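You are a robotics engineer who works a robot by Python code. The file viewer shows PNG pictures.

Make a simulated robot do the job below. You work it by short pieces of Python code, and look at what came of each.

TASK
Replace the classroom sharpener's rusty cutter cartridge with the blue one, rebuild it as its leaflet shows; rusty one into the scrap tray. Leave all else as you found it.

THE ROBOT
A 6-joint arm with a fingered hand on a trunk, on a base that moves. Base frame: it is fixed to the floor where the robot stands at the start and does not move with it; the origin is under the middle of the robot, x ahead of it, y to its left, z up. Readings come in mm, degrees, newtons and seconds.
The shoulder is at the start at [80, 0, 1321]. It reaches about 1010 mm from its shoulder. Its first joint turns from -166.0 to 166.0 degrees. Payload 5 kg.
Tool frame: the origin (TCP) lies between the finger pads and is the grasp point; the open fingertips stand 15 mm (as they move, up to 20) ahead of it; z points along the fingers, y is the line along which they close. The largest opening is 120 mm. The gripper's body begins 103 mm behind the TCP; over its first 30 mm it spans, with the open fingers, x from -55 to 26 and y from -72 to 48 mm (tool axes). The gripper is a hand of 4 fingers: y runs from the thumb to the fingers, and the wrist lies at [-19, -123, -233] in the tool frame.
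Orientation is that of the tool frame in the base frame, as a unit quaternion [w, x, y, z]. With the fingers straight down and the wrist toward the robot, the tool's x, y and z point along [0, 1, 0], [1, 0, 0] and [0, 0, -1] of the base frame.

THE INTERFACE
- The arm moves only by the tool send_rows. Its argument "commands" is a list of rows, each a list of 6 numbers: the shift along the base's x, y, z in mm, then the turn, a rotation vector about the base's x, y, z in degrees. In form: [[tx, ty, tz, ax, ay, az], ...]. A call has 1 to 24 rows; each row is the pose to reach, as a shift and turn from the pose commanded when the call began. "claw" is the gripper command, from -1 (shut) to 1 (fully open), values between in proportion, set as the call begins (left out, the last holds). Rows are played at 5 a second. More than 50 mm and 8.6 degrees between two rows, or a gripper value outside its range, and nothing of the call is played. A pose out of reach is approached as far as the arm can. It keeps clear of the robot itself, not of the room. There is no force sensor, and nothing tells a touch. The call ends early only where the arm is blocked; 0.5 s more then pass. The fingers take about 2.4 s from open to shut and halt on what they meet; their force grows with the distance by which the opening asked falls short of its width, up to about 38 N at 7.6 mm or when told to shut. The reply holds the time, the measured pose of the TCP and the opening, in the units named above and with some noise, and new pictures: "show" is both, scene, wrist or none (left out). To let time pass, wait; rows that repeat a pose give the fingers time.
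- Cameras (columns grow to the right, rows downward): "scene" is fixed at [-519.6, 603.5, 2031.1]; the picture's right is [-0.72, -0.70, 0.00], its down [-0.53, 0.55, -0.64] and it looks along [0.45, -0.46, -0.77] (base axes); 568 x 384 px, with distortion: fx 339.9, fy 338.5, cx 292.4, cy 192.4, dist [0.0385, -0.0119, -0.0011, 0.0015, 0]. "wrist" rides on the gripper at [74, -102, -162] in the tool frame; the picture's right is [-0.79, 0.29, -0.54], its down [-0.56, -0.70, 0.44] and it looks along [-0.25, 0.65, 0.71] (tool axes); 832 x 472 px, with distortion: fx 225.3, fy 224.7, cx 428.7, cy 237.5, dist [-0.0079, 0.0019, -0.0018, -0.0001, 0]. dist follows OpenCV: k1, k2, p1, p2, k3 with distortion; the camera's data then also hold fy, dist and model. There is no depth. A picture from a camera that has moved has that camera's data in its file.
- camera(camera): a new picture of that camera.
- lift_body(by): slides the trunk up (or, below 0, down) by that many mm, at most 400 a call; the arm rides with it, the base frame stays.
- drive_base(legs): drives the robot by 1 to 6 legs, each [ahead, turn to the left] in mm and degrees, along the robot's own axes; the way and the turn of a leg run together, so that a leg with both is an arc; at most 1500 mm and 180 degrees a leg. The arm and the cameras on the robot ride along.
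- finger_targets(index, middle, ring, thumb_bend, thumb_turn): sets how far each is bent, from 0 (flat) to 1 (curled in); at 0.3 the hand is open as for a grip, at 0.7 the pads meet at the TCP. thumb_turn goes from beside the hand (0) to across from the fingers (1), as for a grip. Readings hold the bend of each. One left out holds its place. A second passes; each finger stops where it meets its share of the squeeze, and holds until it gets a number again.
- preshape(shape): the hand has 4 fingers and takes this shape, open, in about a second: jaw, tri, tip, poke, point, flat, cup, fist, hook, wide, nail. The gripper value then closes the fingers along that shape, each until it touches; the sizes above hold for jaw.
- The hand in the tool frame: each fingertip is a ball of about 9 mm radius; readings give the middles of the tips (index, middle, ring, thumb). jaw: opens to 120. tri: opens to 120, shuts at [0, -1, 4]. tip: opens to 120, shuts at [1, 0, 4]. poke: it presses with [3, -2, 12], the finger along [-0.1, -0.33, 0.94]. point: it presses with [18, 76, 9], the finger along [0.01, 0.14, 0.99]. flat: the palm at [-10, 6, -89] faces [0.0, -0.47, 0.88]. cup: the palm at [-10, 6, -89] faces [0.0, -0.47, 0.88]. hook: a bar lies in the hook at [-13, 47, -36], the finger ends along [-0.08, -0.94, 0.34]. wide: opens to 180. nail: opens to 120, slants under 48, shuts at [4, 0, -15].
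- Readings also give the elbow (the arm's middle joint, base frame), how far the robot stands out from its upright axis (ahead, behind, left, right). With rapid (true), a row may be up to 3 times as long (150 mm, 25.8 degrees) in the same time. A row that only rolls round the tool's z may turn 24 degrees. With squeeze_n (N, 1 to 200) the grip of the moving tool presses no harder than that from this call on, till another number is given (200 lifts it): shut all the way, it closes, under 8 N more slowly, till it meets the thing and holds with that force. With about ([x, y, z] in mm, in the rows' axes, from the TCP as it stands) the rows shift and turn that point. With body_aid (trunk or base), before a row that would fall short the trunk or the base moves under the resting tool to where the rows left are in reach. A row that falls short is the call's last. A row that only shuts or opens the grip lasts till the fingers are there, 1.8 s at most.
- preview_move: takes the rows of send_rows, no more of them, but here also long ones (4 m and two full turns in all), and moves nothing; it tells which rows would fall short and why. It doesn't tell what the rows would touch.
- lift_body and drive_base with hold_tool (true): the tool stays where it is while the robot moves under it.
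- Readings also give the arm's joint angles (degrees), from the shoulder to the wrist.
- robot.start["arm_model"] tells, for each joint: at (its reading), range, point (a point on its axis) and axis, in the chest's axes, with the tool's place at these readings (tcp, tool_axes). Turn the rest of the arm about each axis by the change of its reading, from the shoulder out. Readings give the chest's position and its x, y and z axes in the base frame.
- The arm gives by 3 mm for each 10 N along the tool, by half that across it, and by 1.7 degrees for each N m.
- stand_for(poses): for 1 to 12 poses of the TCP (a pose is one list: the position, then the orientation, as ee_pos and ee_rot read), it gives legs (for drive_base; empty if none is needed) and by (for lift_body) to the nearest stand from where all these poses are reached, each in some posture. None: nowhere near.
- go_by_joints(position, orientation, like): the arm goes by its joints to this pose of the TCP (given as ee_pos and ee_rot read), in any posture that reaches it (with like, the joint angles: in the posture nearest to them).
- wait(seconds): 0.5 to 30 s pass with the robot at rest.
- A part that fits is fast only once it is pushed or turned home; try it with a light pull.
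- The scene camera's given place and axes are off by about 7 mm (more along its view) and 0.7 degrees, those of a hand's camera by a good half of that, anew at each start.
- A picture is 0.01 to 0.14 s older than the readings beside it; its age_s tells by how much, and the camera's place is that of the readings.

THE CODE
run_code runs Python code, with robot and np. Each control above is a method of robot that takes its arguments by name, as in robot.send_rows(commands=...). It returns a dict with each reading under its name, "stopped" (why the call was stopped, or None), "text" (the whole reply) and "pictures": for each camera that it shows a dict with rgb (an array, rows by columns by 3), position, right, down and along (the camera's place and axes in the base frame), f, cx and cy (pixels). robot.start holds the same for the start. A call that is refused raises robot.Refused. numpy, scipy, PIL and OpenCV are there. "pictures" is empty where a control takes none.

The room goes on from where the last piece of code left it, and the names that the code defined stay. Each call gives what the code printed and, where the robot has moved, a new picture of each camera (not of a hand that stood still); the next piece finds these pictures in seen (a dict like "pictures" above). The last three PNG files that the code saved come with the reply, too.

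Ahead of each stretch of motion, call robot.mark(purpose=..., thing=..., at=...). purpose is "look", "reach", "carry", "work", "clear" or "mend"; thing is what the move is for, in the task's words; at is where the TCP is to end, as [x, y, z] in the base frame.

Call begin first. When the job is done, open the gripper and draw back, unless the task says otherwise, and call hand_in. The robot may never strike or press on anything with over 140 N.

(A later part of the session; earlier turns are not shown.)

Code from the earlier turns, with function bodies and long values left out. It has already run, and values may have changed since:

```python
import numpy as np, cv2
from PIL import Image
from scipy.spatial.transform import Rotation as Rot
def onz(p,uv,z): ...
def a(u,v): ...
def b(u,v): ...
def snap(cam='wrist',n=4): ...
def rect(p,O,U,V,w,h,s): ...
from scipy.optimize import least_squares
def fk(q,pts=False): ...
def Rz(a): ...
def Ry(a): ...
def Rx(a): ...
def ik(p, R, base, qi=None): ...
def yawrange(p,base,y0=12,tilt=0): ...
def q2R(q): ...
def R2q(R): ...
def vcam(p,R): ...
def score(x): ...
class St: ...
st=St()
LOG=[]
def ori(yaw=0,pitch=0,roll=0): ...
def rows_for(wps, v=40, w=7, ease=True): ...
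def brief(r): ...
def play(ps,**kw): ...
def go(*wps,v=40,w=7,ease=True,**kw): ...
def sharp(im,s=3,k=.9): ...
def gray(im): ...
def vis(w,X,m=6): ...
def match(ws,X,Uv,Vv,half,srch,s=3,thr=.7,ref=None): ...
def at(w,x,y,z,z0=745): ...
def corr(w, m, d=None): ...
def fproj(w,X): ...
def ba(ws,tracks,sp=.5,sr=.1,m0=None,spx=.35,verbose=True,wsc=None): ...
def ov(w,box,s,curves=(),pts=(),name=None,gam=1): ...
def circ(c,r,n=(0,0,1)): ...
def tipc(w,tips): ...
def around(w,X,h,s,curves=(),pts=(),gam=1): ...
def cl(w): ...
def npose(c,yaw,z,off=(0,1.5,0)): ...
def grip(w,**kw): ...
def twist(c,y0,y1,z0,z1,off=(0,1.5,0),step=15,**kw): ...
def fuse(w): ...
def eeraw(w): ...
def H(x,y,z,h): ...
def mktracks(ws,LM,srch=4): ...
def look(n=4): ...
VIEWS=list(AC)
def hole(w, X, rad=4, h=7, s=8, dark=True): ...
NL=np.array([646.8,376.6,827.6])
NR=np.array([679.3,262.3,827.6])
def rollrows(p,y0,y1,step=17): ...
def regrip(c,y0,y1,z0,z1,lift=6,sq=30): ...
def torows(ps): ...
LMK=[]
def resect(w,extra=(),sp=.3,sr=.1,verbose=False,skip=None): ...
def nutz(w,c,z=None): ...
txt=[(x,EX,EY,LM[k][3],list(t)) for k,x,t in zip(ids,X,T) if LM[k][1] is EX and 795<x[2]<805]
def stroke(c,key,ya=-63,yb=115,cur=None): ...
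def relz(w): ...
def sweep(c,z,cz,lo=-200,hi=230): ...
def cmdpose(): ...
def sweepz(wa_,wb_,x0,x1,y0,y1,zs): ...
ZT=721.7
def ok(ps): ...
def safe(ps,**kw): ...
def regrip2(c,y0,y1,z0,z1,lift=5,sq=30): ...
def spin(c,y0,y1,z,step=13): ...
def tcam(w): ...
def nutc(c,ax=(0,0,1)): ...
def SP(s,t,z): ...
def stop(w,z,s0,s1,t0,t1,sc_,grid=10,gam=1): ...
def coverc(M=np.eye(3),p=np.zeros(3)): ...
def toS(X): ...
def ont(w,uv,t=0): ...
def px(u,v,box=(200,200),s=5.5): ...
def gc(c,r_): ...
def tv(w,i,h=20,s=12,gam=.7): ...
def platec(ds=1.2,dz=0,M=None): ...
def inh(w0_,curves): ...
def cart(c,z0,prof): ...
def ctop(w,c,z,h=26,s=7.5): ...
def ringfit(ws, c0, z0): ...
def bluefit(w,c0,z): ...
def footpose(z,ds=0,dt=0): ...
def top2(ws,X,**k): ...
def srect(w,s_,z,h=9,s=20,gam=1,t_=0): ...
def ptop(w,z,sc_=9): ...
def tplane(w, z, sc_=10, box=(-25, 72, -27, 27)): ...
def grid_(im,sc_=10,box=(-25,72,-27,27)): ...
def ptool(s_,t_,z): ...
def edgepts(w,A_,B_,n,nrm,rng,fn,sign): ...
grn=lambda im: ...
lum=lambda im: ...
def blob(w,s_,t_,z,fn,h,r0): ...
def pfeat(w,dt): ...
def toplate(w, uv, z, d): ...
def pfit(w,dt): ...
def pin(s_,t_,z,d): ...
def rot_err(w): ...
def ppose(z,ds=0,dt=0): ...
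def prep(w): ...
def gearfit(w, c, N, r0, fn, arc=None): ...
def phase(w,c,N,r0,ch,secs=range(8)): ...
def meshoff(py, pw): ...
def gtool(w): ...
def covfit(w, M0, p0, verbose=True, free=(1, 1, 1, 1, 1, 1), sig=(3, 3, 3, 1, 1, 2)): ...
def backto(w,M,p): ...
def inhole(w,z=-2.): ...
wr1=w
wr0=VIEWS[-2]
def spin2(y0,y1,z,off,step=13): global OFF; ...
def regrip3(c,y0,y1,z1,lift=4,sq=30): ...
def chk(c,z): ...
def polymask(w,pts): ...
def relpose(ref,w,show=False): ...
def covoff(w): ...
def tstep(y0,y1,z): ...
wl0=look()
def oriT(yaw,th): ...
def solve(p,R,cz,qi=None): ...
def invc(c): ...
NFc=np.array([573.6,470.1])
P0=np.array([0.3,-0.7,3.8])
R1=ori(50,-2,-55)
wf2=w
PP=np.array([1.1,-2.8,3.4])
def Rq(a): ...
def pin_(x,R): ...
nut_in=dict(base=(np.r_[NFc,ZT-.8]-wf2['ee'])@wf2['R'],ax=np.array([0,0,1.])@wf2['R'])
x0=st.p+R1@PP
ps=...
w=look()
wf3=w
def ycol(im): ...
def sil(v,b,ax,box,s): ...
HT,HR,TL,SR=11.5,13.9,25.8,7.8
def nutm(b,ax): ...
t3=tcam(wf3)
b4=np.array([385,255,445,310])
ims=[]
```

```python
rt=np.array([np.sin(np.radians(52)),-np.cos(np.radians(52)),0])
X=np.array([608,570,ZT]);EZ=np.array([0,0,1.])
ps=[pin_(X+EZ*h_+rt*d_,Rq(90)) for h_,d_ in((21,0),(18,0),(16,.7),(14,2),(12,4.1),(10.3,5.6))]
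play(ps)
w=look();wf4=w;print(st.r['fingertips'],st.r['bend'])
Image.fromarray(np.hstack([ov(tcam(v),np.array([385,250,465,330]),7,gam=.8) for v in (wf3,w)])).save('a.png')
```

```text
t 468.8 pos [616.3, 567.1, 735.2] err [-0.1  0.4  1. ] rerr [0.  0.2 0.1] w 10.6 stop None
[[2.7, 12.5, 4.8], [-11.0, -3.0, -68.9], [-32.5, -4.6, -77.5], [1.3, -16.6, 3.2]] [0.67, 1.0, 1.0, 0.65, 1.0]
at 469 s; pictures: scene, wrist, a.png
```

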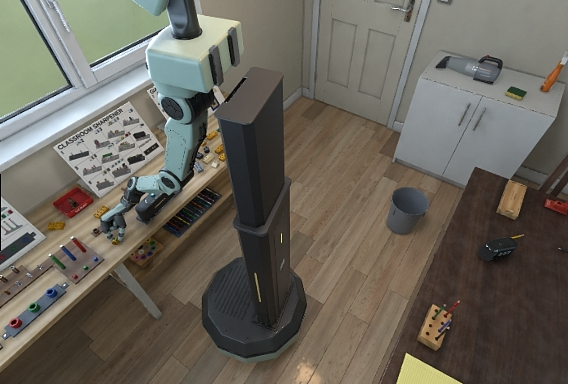

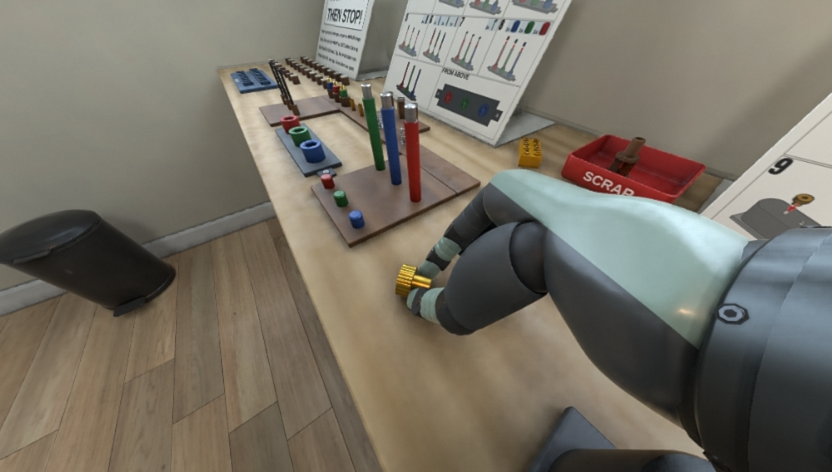

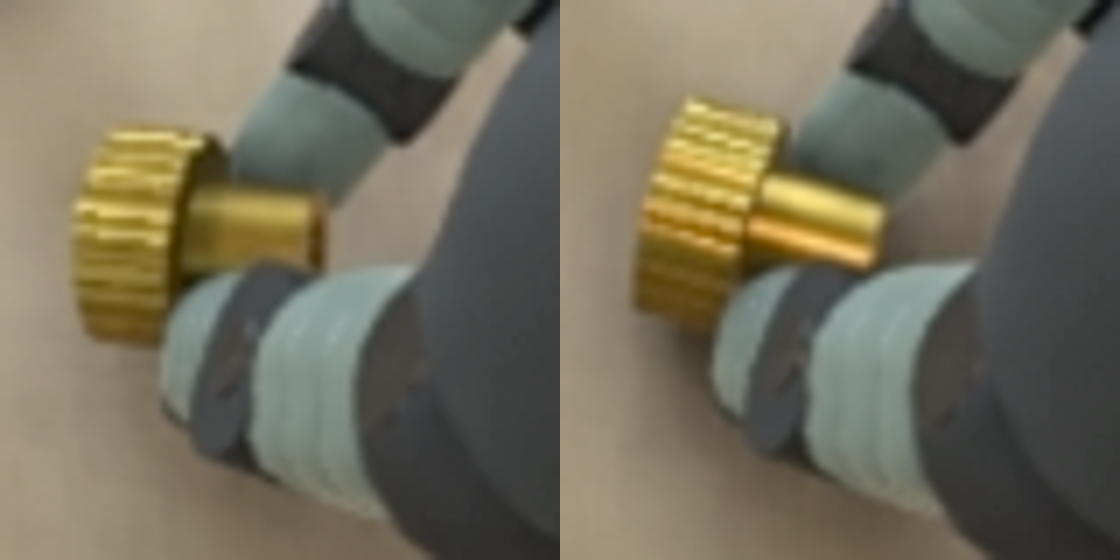

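```python
grip(46)
w=look();wf5=w;print(st.r['fingertips'])
wf5r=resect(w,verbose=True)
Image.fromarray(np.hstack([ov(tcam(v),np.array([385,250,465,330]),7,gam=.8) for v in (wf4,w)])).save('a.png')
```

```text
t 471.1 pos [616.3, 567.0, 734.9] err [-0.1  0.3  0.7] rerr [0.  0.2 0.1] w 43.2 stop None
[[0.9, 30.3, 5.1], [-12.2, -4.4, -58.2], [-33.3, -9.1, -66.6], [0.9, -29.6, 2.9]]
at 471 s; pictures: scene, wrist, a.png
```

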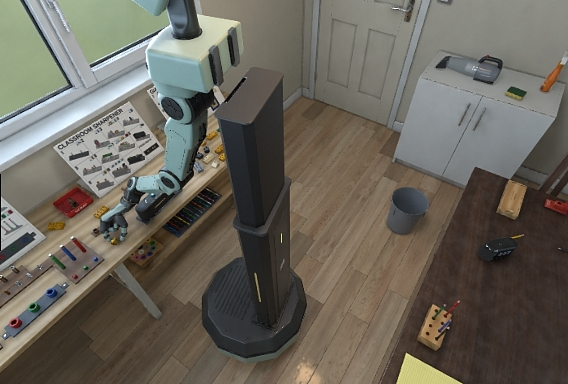

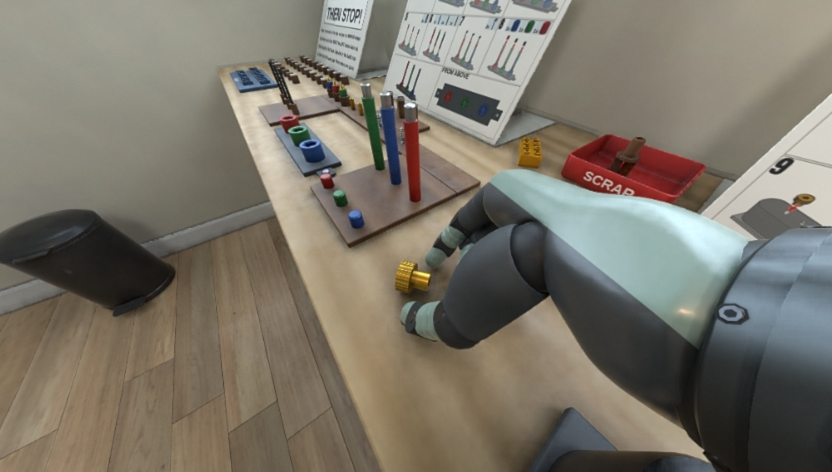

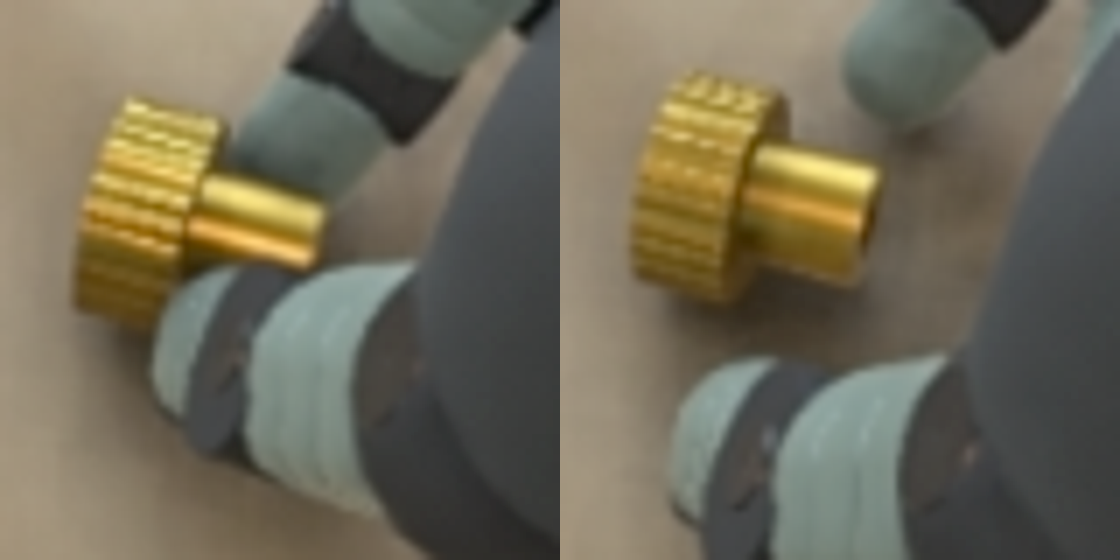

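```python
w=look();wf6=w
def ymask(v,box,s):
    im=ov(v,box,s).astype(float);q=(im[...,0]+im[...,1])/2/(im[...,2]+6);return np.clip((q-1.45)/.5,0,1)
def fitlying(v,x0,box,s=6,zax=None):
    m=ymask(v,box,s);m=cv2.GaussianBlur(m,(0,0),3)
    def mk(x): 
        a=np.radians(x[2]);ax=np.array([np.sin(a),-np.cos(a),0]);return np.array([x[0],x[1],(ZT+HR) if zax is None else zax])-ax*HT/2,ax
    def f_(x): return (cv2.GaussianBlur(sil(v,*mk(x),box,s),(0,0),3)-m)[::2,::2].ravel()
    r=least_squares(f_,x0,diff_step=None,x_scale=[1,1,3],jac=lambda x:np.stack([(f_(x+d)-f_(x-d))/2/d.sum() for d in np.diag([.4,.4,1.5])],1))
    return r.x,mk(r.x),r.cost
b5=np.array([385,250,440,300])
for v in (wf5,wf6):
    x,(b,ax),cst=fitlying(v,np.array([602.,580,52]),b5);print(x,cst)
NY=x
Image.fromarray(np.hstack([ov(w,b5,9,nutm(b,ax),gam=.8),np.repeat((ymask(w,b5,9)*255).astype(np.uint8)[...,None],3,2)])).save('a.png')
```

```text
[602.2 580.6  50.6] 53.142914447906314
[602.2 580.6  50.5] 53.084377261041595
at 471 s; pictures: a.png
```

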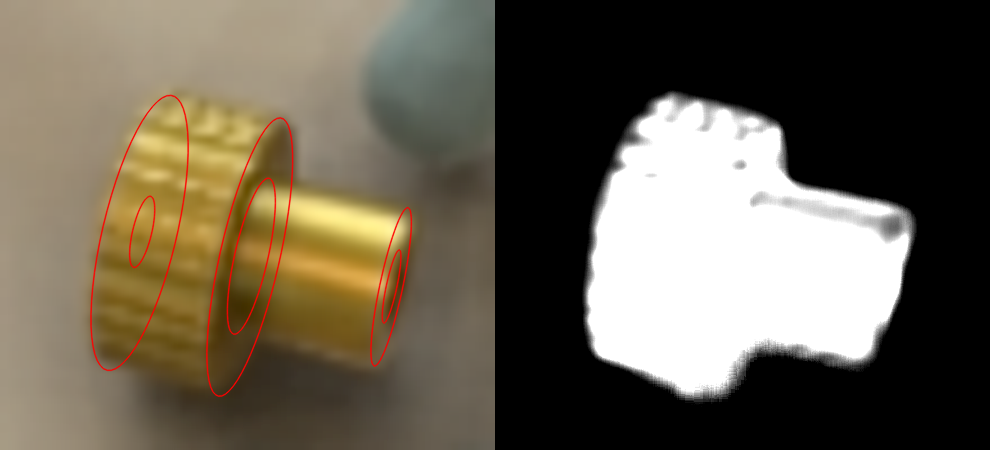

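```python
PP=np.array([1.,-1.,3.8])
def Rh(th,yaw=50.5): return ori(yaw,0,-th)
HC=np.array([NY[0],NY[1],ZT+13.9])
robot.mark(purpose="mend",thing="left thumb nut",at=pin_(HC,Rh(55))[0].round(1).tolist())
x0=st.p+st.R@PP
ps=rows_for([pin_(x0+[-1,2,9],Rh(-30)),pin_(HC+[2,-2,14],Rh(10)),pin_(HC+[0,0,8],Rh(49)),pin_(HC+[0,0,-.3],Rh(55))],v=[8,15,15,6],w=8)
print(len(ps));safe(ps)
w=look();wf7=w;print(st.r['fingertips'],w['ee']+w['R']@PP)
Image.fromarray(np.hstack([around(w,HC,40,7,[],gam=.7),around(w,HC,40,7,nutm(b,ax)+tipc(w,[st.r['fingertips'][0],st.r['fingertips'][3]]),gam=.7)])).save('a.png')
```

```text
14
t 474.6 pos [600.7, 582.9, 738.4] err [-0.1 -0.1  0.1] rerr [ 0.2 -0.2 -0.2] w 47.6 stop None
[[0.1, 31.7, 5.7], [-12.1, -4.3, -56.0], [-33.0, -7.8, -65.2], [-0.4, -32.3, 3.1]] [602.  580.5 735.4]
at 475 s; pictures: scene, wrist, a.png
```

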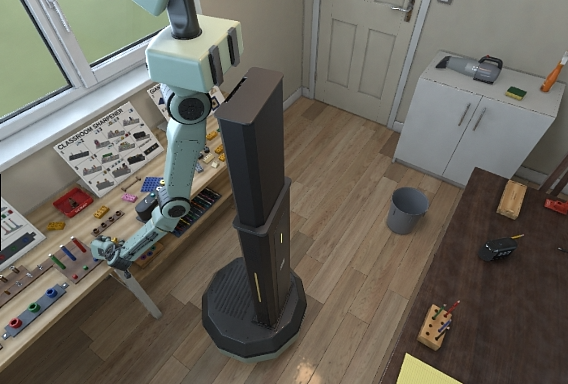

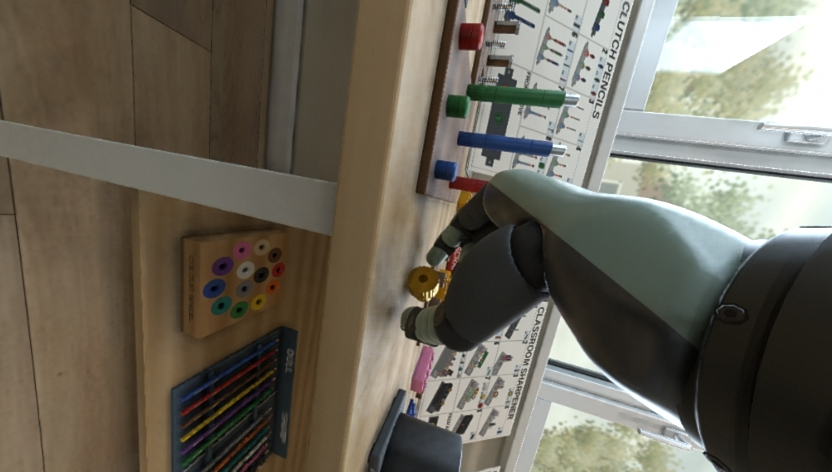

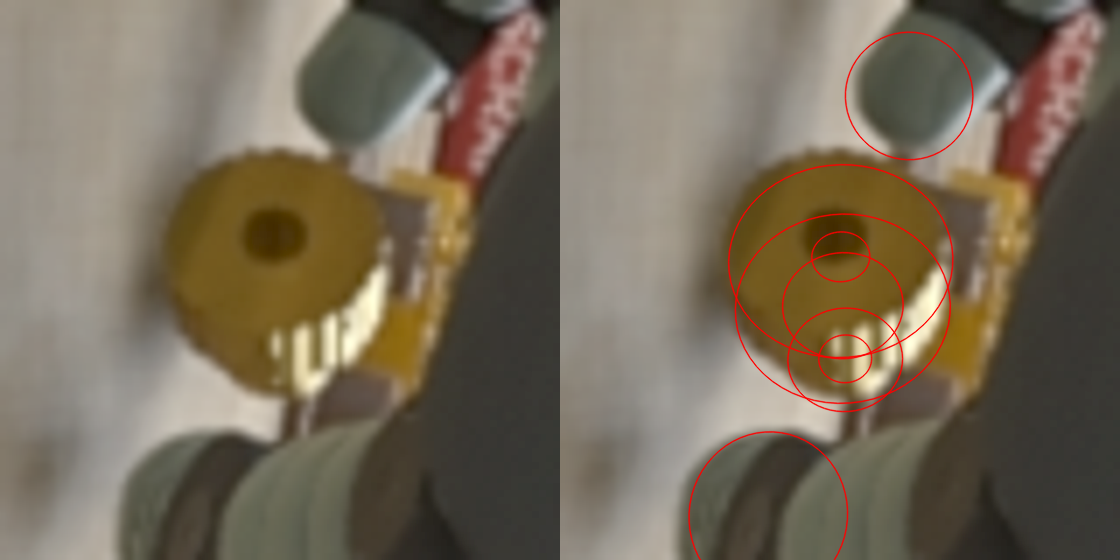

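```python
yt=Rh(55)[:,1];lf=np.array([-yt[1],yt[0],0])
go((st.p+1.9*yt+.7*lf+[0,0,-.7],st.R),ease=False)
grip(0,squeeze_n=8)
w=look();wf8=w;print(st.r['fingertips'],w['ee']+w['R']@PP)
def fitnut(v,b0,ax0,box,s=6,occ=None):
    pass
t8=tcam(w)
b8=(b+2.2*yt+.7*lf+[0,0,-.7]-w['ee'])@w['R'];ax8=ax@w['R'];print(b8,ax8,b8+ax8*5.75)
b6=np.array([392,252,462,322])
Image.fromarray(np.hstack([ov(t8,b6,8,gam=.7),ov(t8,b6,8,nutm(b8,ax8),gam=.7)])).save('a.png')
```

```text
t 475.3 pos [601.6, 584.9, 739.0] err [0.1 0.  1.4] rerr [ 0.2 -0.2 -0.2] w 47.6 stop None
t 477.2 pos [601.3, 584.7, 739.1] err [-0.2 -0.2  1.5] rerr [ 0.2 -0.2 -0.2] w 22.3 stop None
[[1.3, 17.7, 4.8], [-11.9, -4.1, -62.8], [-32.2, -7.5, -72.6], [0.1, -23.8, 3.1]] [602.6 582.3 736.1]
[ 5.2 -0.5 -0.2] [-0.6  0.   0.8] [ 1.9 -0.5  4.5]
at 477 s; pictures: scene, wrist, a.png
```

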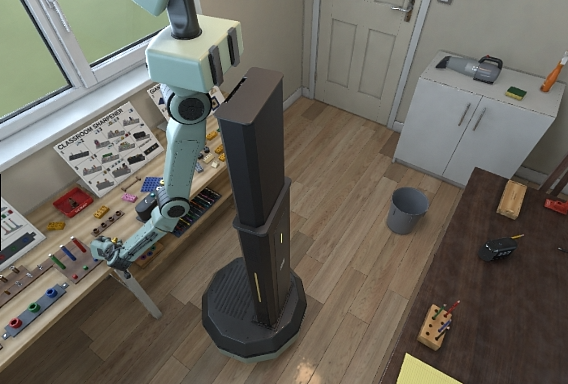

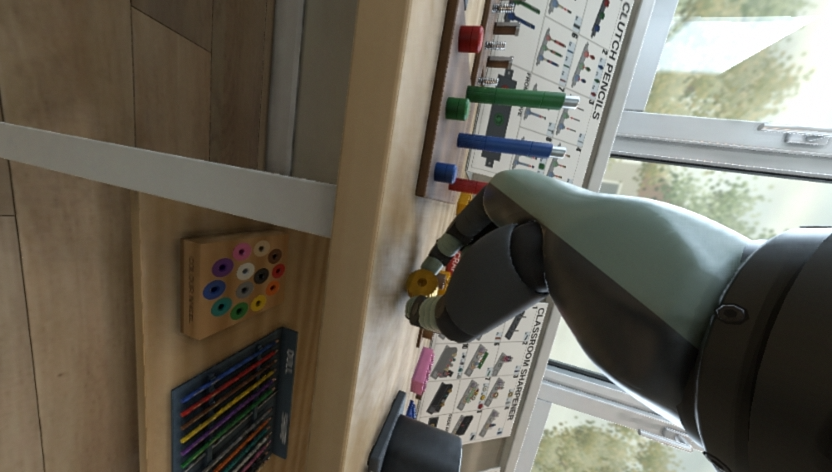

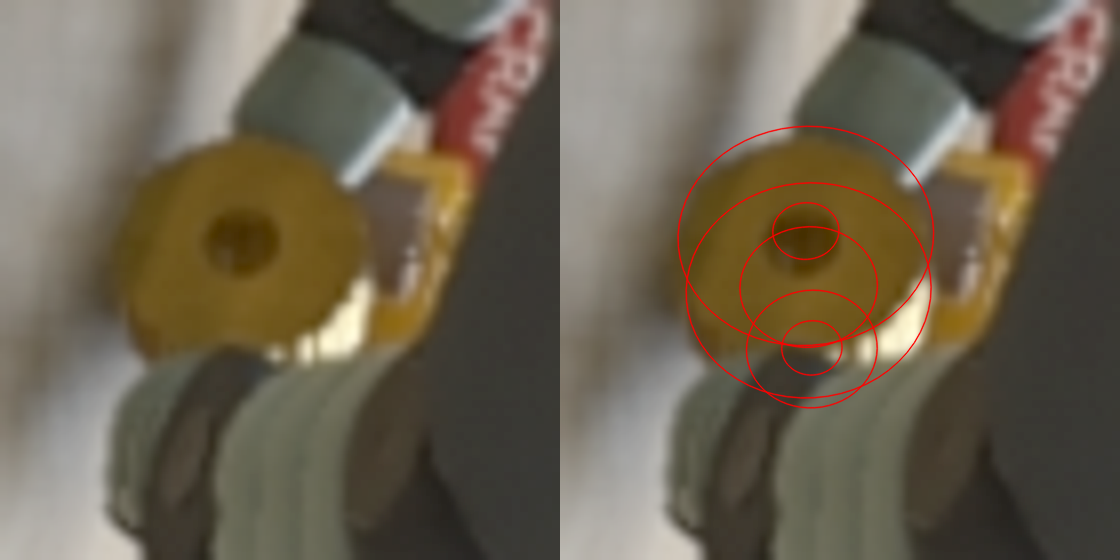

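```python
tips_=[r['fingertips'] for r in LOG if r.get('shape')=='tip']
for t in tips_: print(t[0],t[3])
def holeT(t_,X,ax,rad=3.6,h=7):
    u=np.cross(ax,[0,1,0]);u/=np.linalg.norm(u);v=np.cross(ax,u);X=np.array(X,float);s=8
    for it in range(3):
        g=gray(rect(t_,X-u*h-v*h,u,v,2*h,2*h,s));yy,xx=np.mgrid[:g.shape[0],:g.shape[1]]/s-h
        rr=np.hypot(xx,yy);lo=np.percentile(g[rr<h],8);hi=np.median(g[(rr>rad+1.5)&(rr<h)])
        wt=np.clip((hi-g)/(hi-lo)*2-.5,0,1)*(rr<h);X=X+u*(wt*xx).sum()/wt.sum()+v*(wt*yy).sum()/wt.sum()
    return X
for dl in (-1.5,0,1.5):
    h8=holeT(t8,b8+[0,-1.5,0]+ax8*dl,ax8);print(dl,h8,h8+ax8*5.75)
h8=holeT(t8,b8+[0,-1.5,0],ax8)
Image.fromarray(ov(t8,b6,12,nutm(h8,ax8)[:2]+[np.array([[1.3,17.7,4.8],[0.1,-23.8,3.1]])]+[circ(np.array(p),8.3,np.array(p)-t8['position']) for p in([1.3,17.7,4.8],[0.1,-23.8,3.1])],pts=[h8+ax8*5.75],gam=.7)).save('a.png')
```

```text
[-0.2, 26.6, 4.8] [-0.2, -28.1, 2.6]
[-0.2, 26.6, 4.8] [-0.2, -28.1, 2.6]
[-0.2, 26.6, 4.8] [-0.2, -28.1, 2.6]
[2.2, 12.5, 3.7] [0.1, -18.1, 3.0]
[2.7, 12.5, 4.8] [-0.7, -17.1, 2.3]
[2.7, 12.5, 4.8] [1.3, -16.6, 3.2]
[0.9, 30.3, 5.1] [0.9, -29.6, 2.9]
[0.1, 31.7, 5.7] [-0.4, -32.3, 3.1]
[0.1, 31.7, 5.7] [-0.4, -32.3, 3.1]
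[1.3, 17.7, 4.8] [0.1, -23.8, 3.1]
-1.5 [ 5.9 -2.7 -1.6] [ 2.6 -2.7  3.1]
0 [ 5.3 -1.8 -0.2] [ 2.  -1.8  4.6]
1.5 [ 4.7 -1.   1.3] [ 1.4 -0.9  6. ]
at 477 s; pictures: a.png
```

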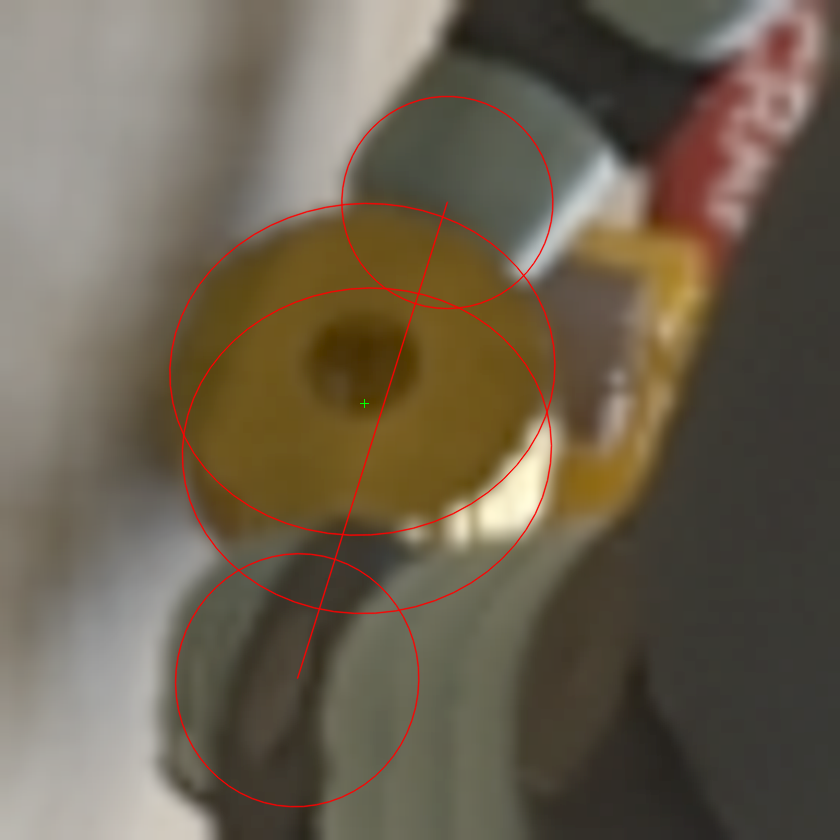

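```python
PP=np.array([1.5,-2.5,4.0])
RN=Rh(-35,40);ytn=np.array([np.cos(np.radians(40)),np.sin(np.radians(40)),0]);rtn=np.array([ytn[1],-ytn[0],0])
S1=np.r_[NL[:2],846]+22*rtn
x0=st.p+st.R@PP
robot.mark(purpose="mend",thing="left thumb nut",at=pin_(np.r_[NL[:2],826.3],RN)[0].round(1).tolist())
ps=rows_for([pin_(x0+[0,0,12],Rh(54)),pin_([612,548,785],Rh(28,48)),pin_([630,470,850],Rh(-8,44)),pin_([655,385,852],Rh(-31,41)),pin_(S1,RN)],v=[9,22,28,28,14],w=8)
print(len(ps));safe(ps)
w=look(6);wf9=w;print(st.r['fingertips'],st.r['joint angles'])
wf9r=resect(w,txt,verbose=True)
t9=tcam(w)
Image.fromarray(np.hstack([ov(t_,b6,8,nutm(h8,ax8)[:2],gam=.7) for t_ in (t8,t9)])).save('a.png')
```

```text
16
t 480.9 pos [666.7, 359.4, 847.7] err [ 1.6  0.7 -0.7] rerr [ 0.1 -0.1 -0.2] w 0.1 stop None
[[3.6, 6.1, 4.8], [-10.9, -4.5, -65.2], [-32.8, -7.6, -73.6], [-0.6, -8.0, 3.9]] [35.3, 8.4, 0.0, 75.6, 49.6, -83.6, -43.4]
resect 28 [-0.65, -0.15, 0.21, -0.09, -0.27, 0.2]
at 481 s; pictures: scene, wrist, a.png
```

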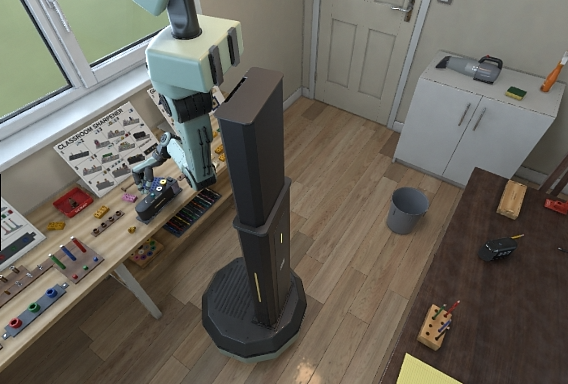

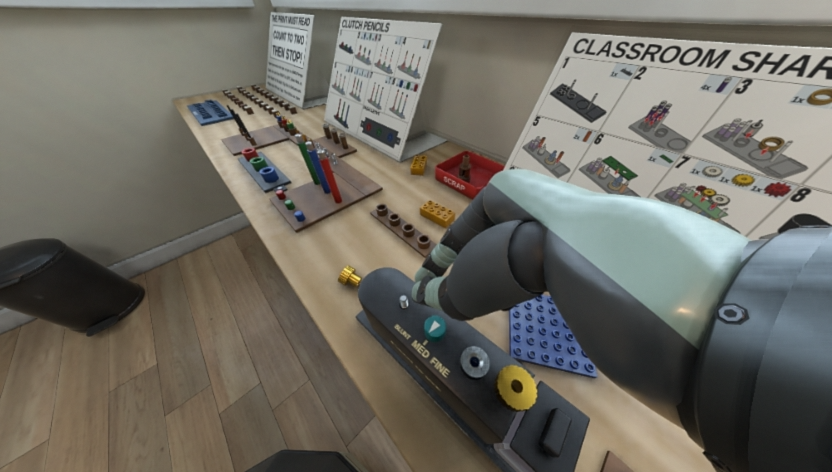

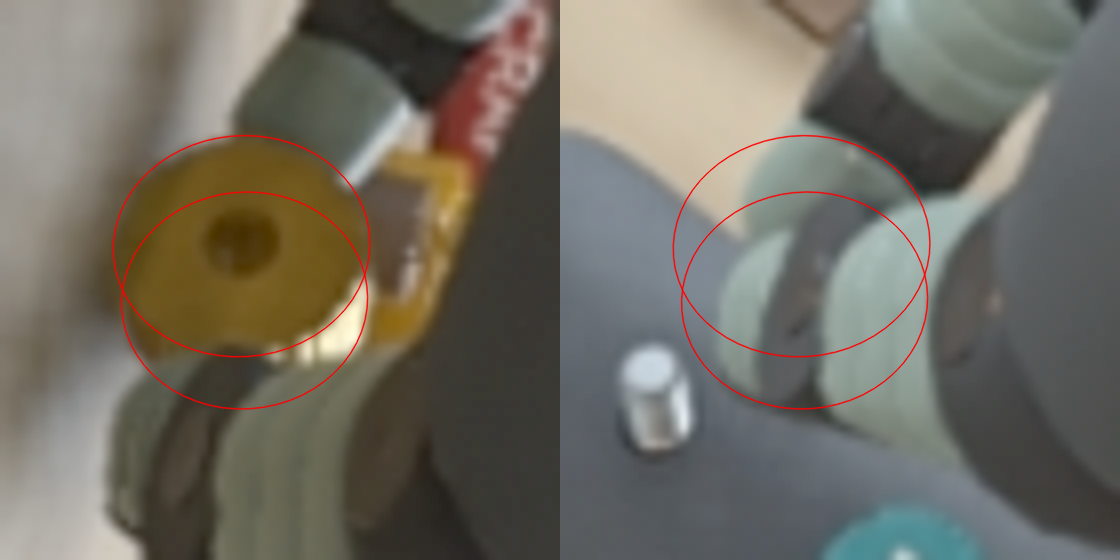

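```python
print(onz(wf9r,(347,276),ZT+13))
b7=np.array([330,258,368,294])
X_=onz(wf9r,(346,275),ZT+13.9)
x,(b,ax),cst=fitlying(wf9r,np.array([X_[0],X_[1],40.]),b7,s=8);print(x,cst)
s2=snap('scene',6)
Image.fromarray(np.hstack([ov(wf9r,b7,14,gam=.8),ov(wf9r,b7,14,nutm(b,ax),gam=.8)])).save('a.png')
Image.fromarray(ov(s2,np.array([90,170,200,260]),8)).save('b.png')
```

```text
[609.7 494.9 734.7]
[610.6 494.8  26. ] 316.77353204669623
at 481 s; pictures: a.png, b.png
```

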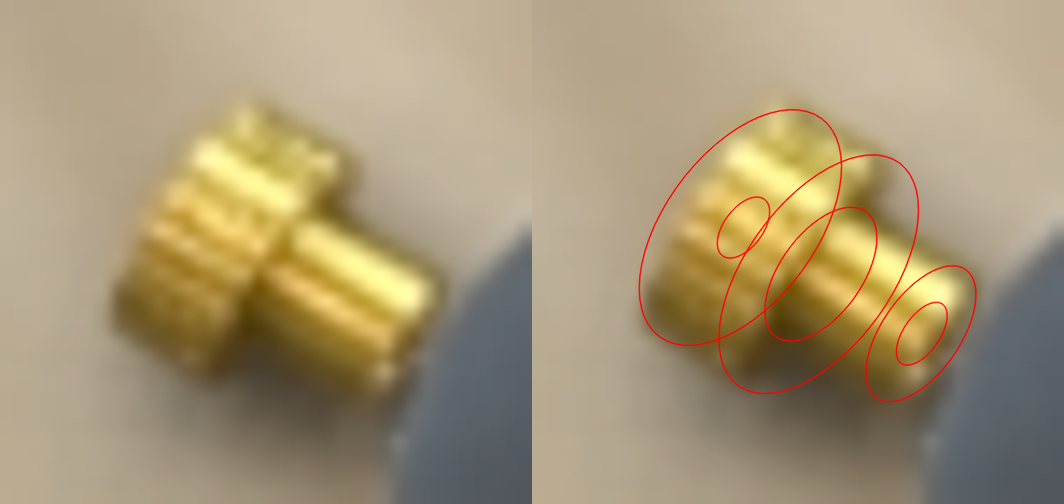

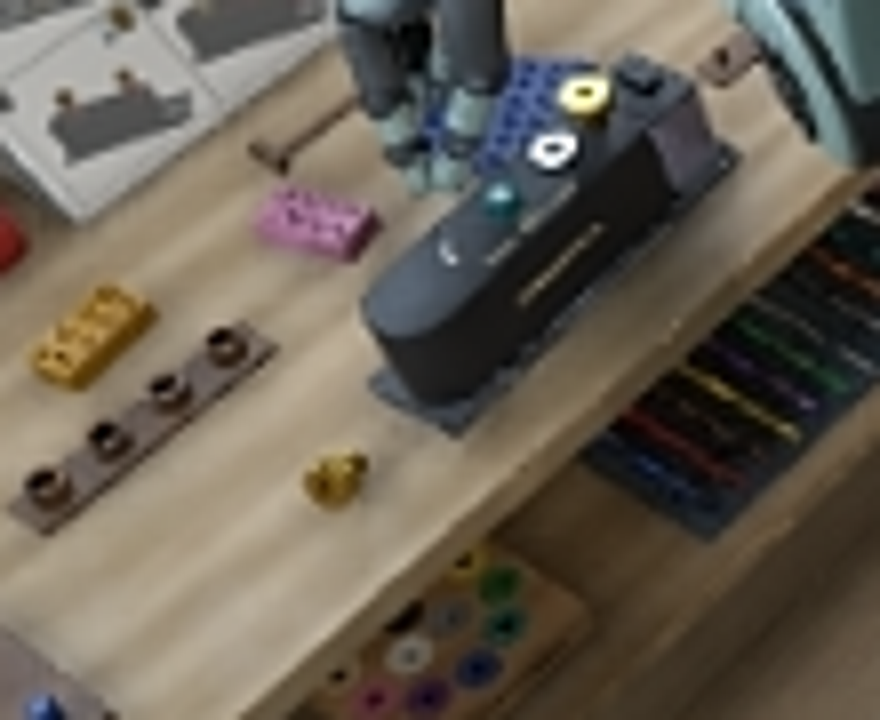

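```python
GAM=np.degrees(np.arctan2(HR-SR,TL-HT));print(GAM)
def lying(x,gam):
    a=np.radians(x[2]);g=np.radians(gam);ax=np.array([np.sin(a)*np.cos(g),-np.cos(a)*np.cos(g),-np.sin(g)])
    zc=ZT+HR*np.cos(g)+HT/2*np.sin(g)+(x[3] if len(x)>3 else 0)
    return np.array([x[0],x[1],zc])-ax*HT/2,ax
def fitl(vs,x0,gam,s=6,half=22):
    D=[]
    for v in vs:
        b_,a_=lying(x0,gam);uv=fproj(v,(b_+a_*11)[None])[0];hh=int(half*225/np.linalg.norm(v['position']-b_))+4
        box=np.array([uv[0]-hh,uv[1]-hh,uv[0]+hh,uv[1]+hh]).astype(int);D.append((v,box,cv2.GaussianBlur(ymask(v,box,s),(0,0),3)))
    def f_(x): return np.concatenate([(cv2.GaussianBlur(sil(v,*lying(x,gam),box,s),(0,0),3)-m)[::2,::2].ravel() for v,box,m in D])
    dd=np.diag([.4,.4,1.5,.4][:len(x0)])
    r=least_squares(f_,x0,jac=lambda x:np.stack([(f_(x+d)-f_(x-d))/2/d.sum() for d in dd],1))
    return r.x,r.cost,D
for g in (0,12,GAM,30):
    x,cst,D=fitl([wf9r],np.array([610.,495,28]),g);print(g,x,cst)
x,cst,D=fitl([wf9r],np.array([610.,495,28]),GAM);NY=x
Image.fromarray(ov(wf9r,b7,14,nutm(*lying(x,GAM)),gam=.8)).save('a.png')
for v,n in ((wl0,'left fail'),(wr0,'right'),(wr1,'right carried'),(VIEWS[19],'l1'),(VIEWS[20],'l1 set'),(VIEWS[29],'r1')): print(n,v['tips'][0],v['tips'][1],v['tips'][3],inhole(v))
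for ps_ in (20,28,36):
    print(ps_,[ (lambda q,e:(q.round().tolist(),round(e,1)))(*solve(p,oriT(ps_,th),1499)) for p,th in (((610,495,737),50),((610,495,737),42),((615,525,743),-22))])
```

```text
23.101807194361008
0 [610.6 494.8  26.1] 163.7565127194963
12 [609.9 495.   31.9] 91.61226962841278
23.101807194361008 [609.6 495.6  34.5] 42.77059799547844
30 [609.6 496.2  35.4] 76.17771662894289
left fail [12.7, 16.5, 4.5] [-11.8, 18.3, 5.3] [-0.7, -19.5, 3.0] [-0.9  1.2 -2. ]
right [12.3, 16.8, 5.5] [-11.3, 16.9, 4.0] [0.8, -19.9, 1.7] [ 0.6  0.2 -2. ]
right carried [11.0, 15.2, 5.2] [-12.2, 16.1, 3.8] [0.8, -19.9, 1.7] [-0.3 -0.3 -2. ]
l1 [10.8, 17.4, 4.4] [-13.2, 17.9, 4.9] [0.1, -16.8, 2.7] [-0.4  2.6 -2. ]
l1 set [10.8, 17.4, 4.4] [-13.2, 17.9, 4.9] [-1.7, -16.8, 3.1] [ 0.9  2.3 -2. ]
r1 [11.6, 17.9, 4.4] [-12.7, 18.5, 3.9] [-0.7, -16.7, 3.2] [-1.1  1.9 -2. ]
20 [([-36.0, 17.0, 0.0, 39.0, -65.0, -72.0, 56.0], np.float64(0.0)), ([-34.0, 11.0, 0.0, 53.0, -59.0, -68.0, 51.0], np.float64(0.0)), ([-1.0, -3.0, 0.0, 76.0, 24.0, -35.0, -1.0], np.float64(0.0))]
28 [([-37.0, 11.0, 0.0, 48.0, -67.0, -67.0, 50.0], np.float64(0.0)), ([-33.0, 7.0, 0.0, 59.0, -60.0, -62.0, 45.0], np.float64(0.0)), ([2.0, -1.0, 0.0, 73.0, 33.0, -39.0, -17.0], np.float64(0.0))]
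36 [([-36.0, 6.0, 0.0, 55.0, -69.0, -61.0, 45.0], np.float64(0.0)), ([-32.0, 2.0, 0.0, 64.0, -61.0, -56.0, 39.0], np.float64(0.0)), ([5.0, 1.0, 0.0, 71.0, 39.0, -45.0, -29.0], np.float64(0.0))]
at 481 s; pictures: a.png
```

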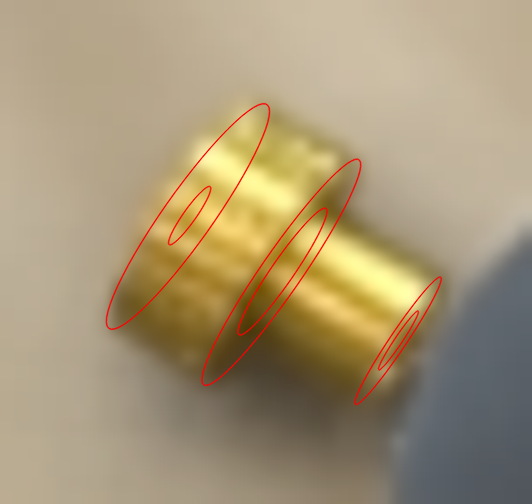

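```python
PP=np.array([.8,-1.5,3.9])
bN,aN=lying(NY,GAM);HC=bN+aN*5.3;R3=Rh(47,NY[2])
robot.mark(purpose="mend",thing="left thumb nut",at=pin_(HC,R3)[0].round(1).tolist())
ps=rows_for([pin_([640,430,848],Rh(-12,38)),pin_([612,497,805],Rh(20,35)),pin_(HC+[-3,5,28],Rh(42,NY[2]))],v=[28,26,16],w=8)
print(len(ps));safe(ps,claw=cl(44),squeeze_n=4.5)
w=look();wg0=w;print(st.r['fingertips'])
x,cst,D=fitl([w],NY,GAM);print(x,cst)
x2,cst,D=fitl([w,wf9r],np.r_[NY,0],GAM);print(x2,cst)
Image.fromarray(np.hstack([around(w,HC,32,8,[],gam=.8),around(w,HC,32,8,nutm(*lying(x2,GAM)),gam=.8)])).save('a.png')
```

```text
11
t 483.6 pos [605.3, 503.8, 768.1] err [-1.2  0.3 -0.3] rerr [-0.2 -0.1 -0.2] w 42.1 stop None
[[0.3, 30.6, 5.1], [-11.1, -5.2, -56.2], [-33.6, -8.1, -65.9], [-0.3, -31.4, 4.5]]
[603.8 499.6  68.2] 65.91894502454076
[609.  497.2  38.   -3.4] 170.24994052203164
at 484 s; pictures: scene, wrist, a.png
```

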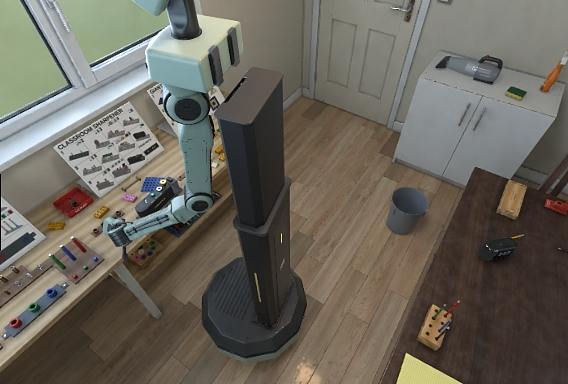

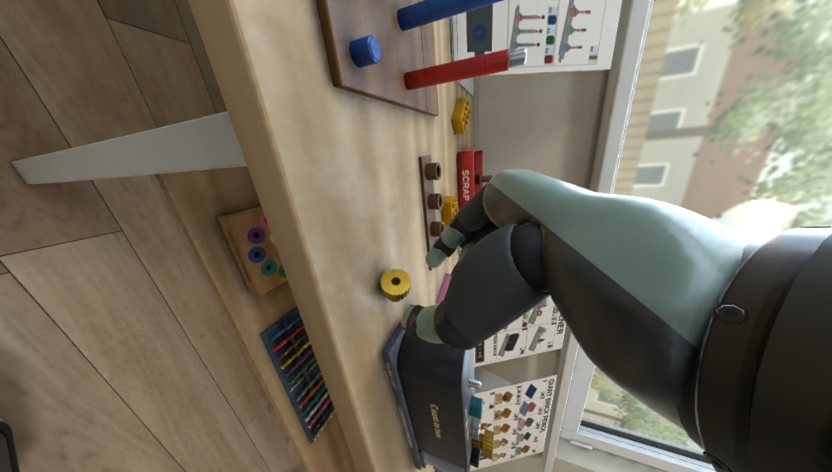

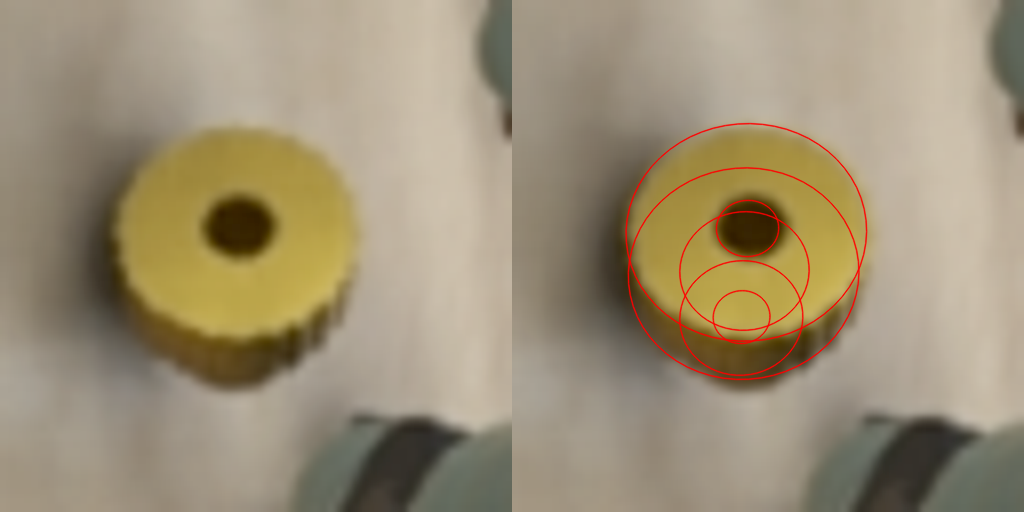

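```python
s3=snap('scene',6)
wg0r=resect(wg0,txt,verbose=True)
cs=coverc()[::2]+[circ([NL[0],NL[1],813.5],3.2),circ([NR[0],NR[1],827.2],14)]+[circ(x_,2) for x_,u,v,h,vs in LMK if np.linalg.norm(x_[:2]-[680,520])<170]
Image.fromarray(ov(wg0,np.array([330,100,530,470]),3.5,cs+nutm(*lying(NY,GAM))[:2],gam=.8)).save('a.png')
Image.fromarray(np.hstack([ov(s_,np.array([118,215,148,245]),14) for s_ in (s2,s3)])).save('b.png')
```

```text
at 484 s; pictures: a.png, b.png
```

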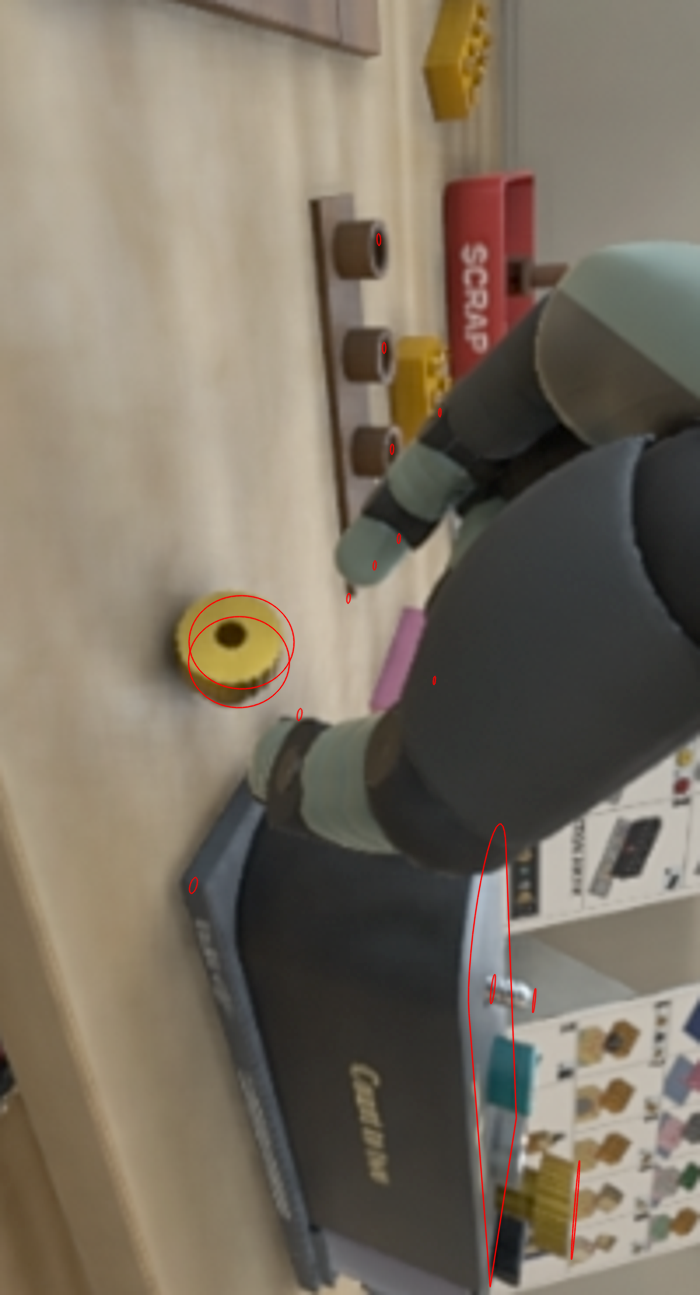

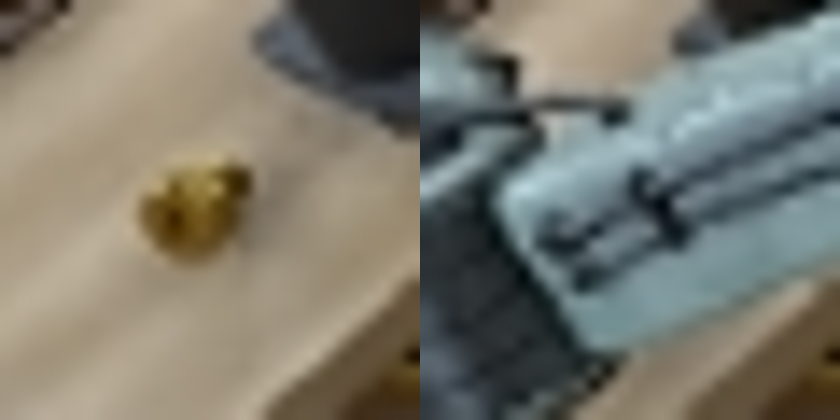

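```python
xg=np.array([608.8,497.3,34.5,-3.0]);bN,aN=lying(xg,GAM);HC=bN+aN*5.3
HCc=HC-(np.array(st.r['ee_pos'])-st.p)*.5
go(pin_(HCc,R3),v=10,w=6)
w=look(6);wg1=w;tg=tcam(w);print(st.r['fingertips'])
axT=aN@st.R;bT=(bN-w['ee'])@w['R'];print(bT,axT)
for dl in (-2,0,2):
    h_=holeT(tg,bT+axT*dl,axT);print(dl,h_,h_+axT*5.75)
hT=holeT(tg,bT,axT)
def facesize(t_,h_,ax_):
    # radius of the face along the picture's left-right, in the face's plane
    u=np.cross(ax_,[0,1,0]);u/=np.linalg.norm(u);v=np.cross(ax_,u)
    return rect(t_,h_-u*20-v*20,u,v,40,40,14)
im=facesize(tg,hT,axT).copy();cv2.circle(im,(280,280),int(13.9*14),(255,0,0),1,cv2.LINE_AA)
t7=tcam(wf7);h7=holeT(t7,(b8+[0,1,0]),ax8);im7=facesize(t8,h8,ax8).copy();cv2.circle(im7,(280,280),int(13.9*14),(255,0,0),1,cv2.LINE_AA)
Image.fromarray(np.hstack([im,im7])).save('b.png')
ti,tt=st.r['fingertips'][0],st.r['fingertips'][3]
Image.fromarray(ov(tg,np.array([385,235,470,345]),8,nutm(hT,axT)[:2]+[np.array([ti,tt])]+[circ(np.array(p),8.3,np.array(p)-tg['position']) for p in(ti,tt)],pts=[hT+axT*5.75],gam=.7)).save('a.png')
```

```text
t 485.1 pos [610.1, 501.2, 737.3] err [1. 1. 0.] rerr [-0.  -0.  -0.2] w 42.1 stop None
[[0.3, 30.6, 5.1], [-11.1, -5.2, -56.2], [-33.6, -8.1, -65.9], [-0.3, -31.4, 4.5]]
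[ 2.9 -3.3 -1.2] [-0.3 -0.   0.9]
-2 [ 2.5 -3.  -3.4] [ 0.6 -3.   2. ]
0 [ 1.7 -1.9 -1.6] [-0.3 -1.9  3.8]
2 [ 0.9 -0.7  0.3] [-1.1 -0.7  5.7]
at 485 s; pictures: scene, wrist, b.png, a.png
```

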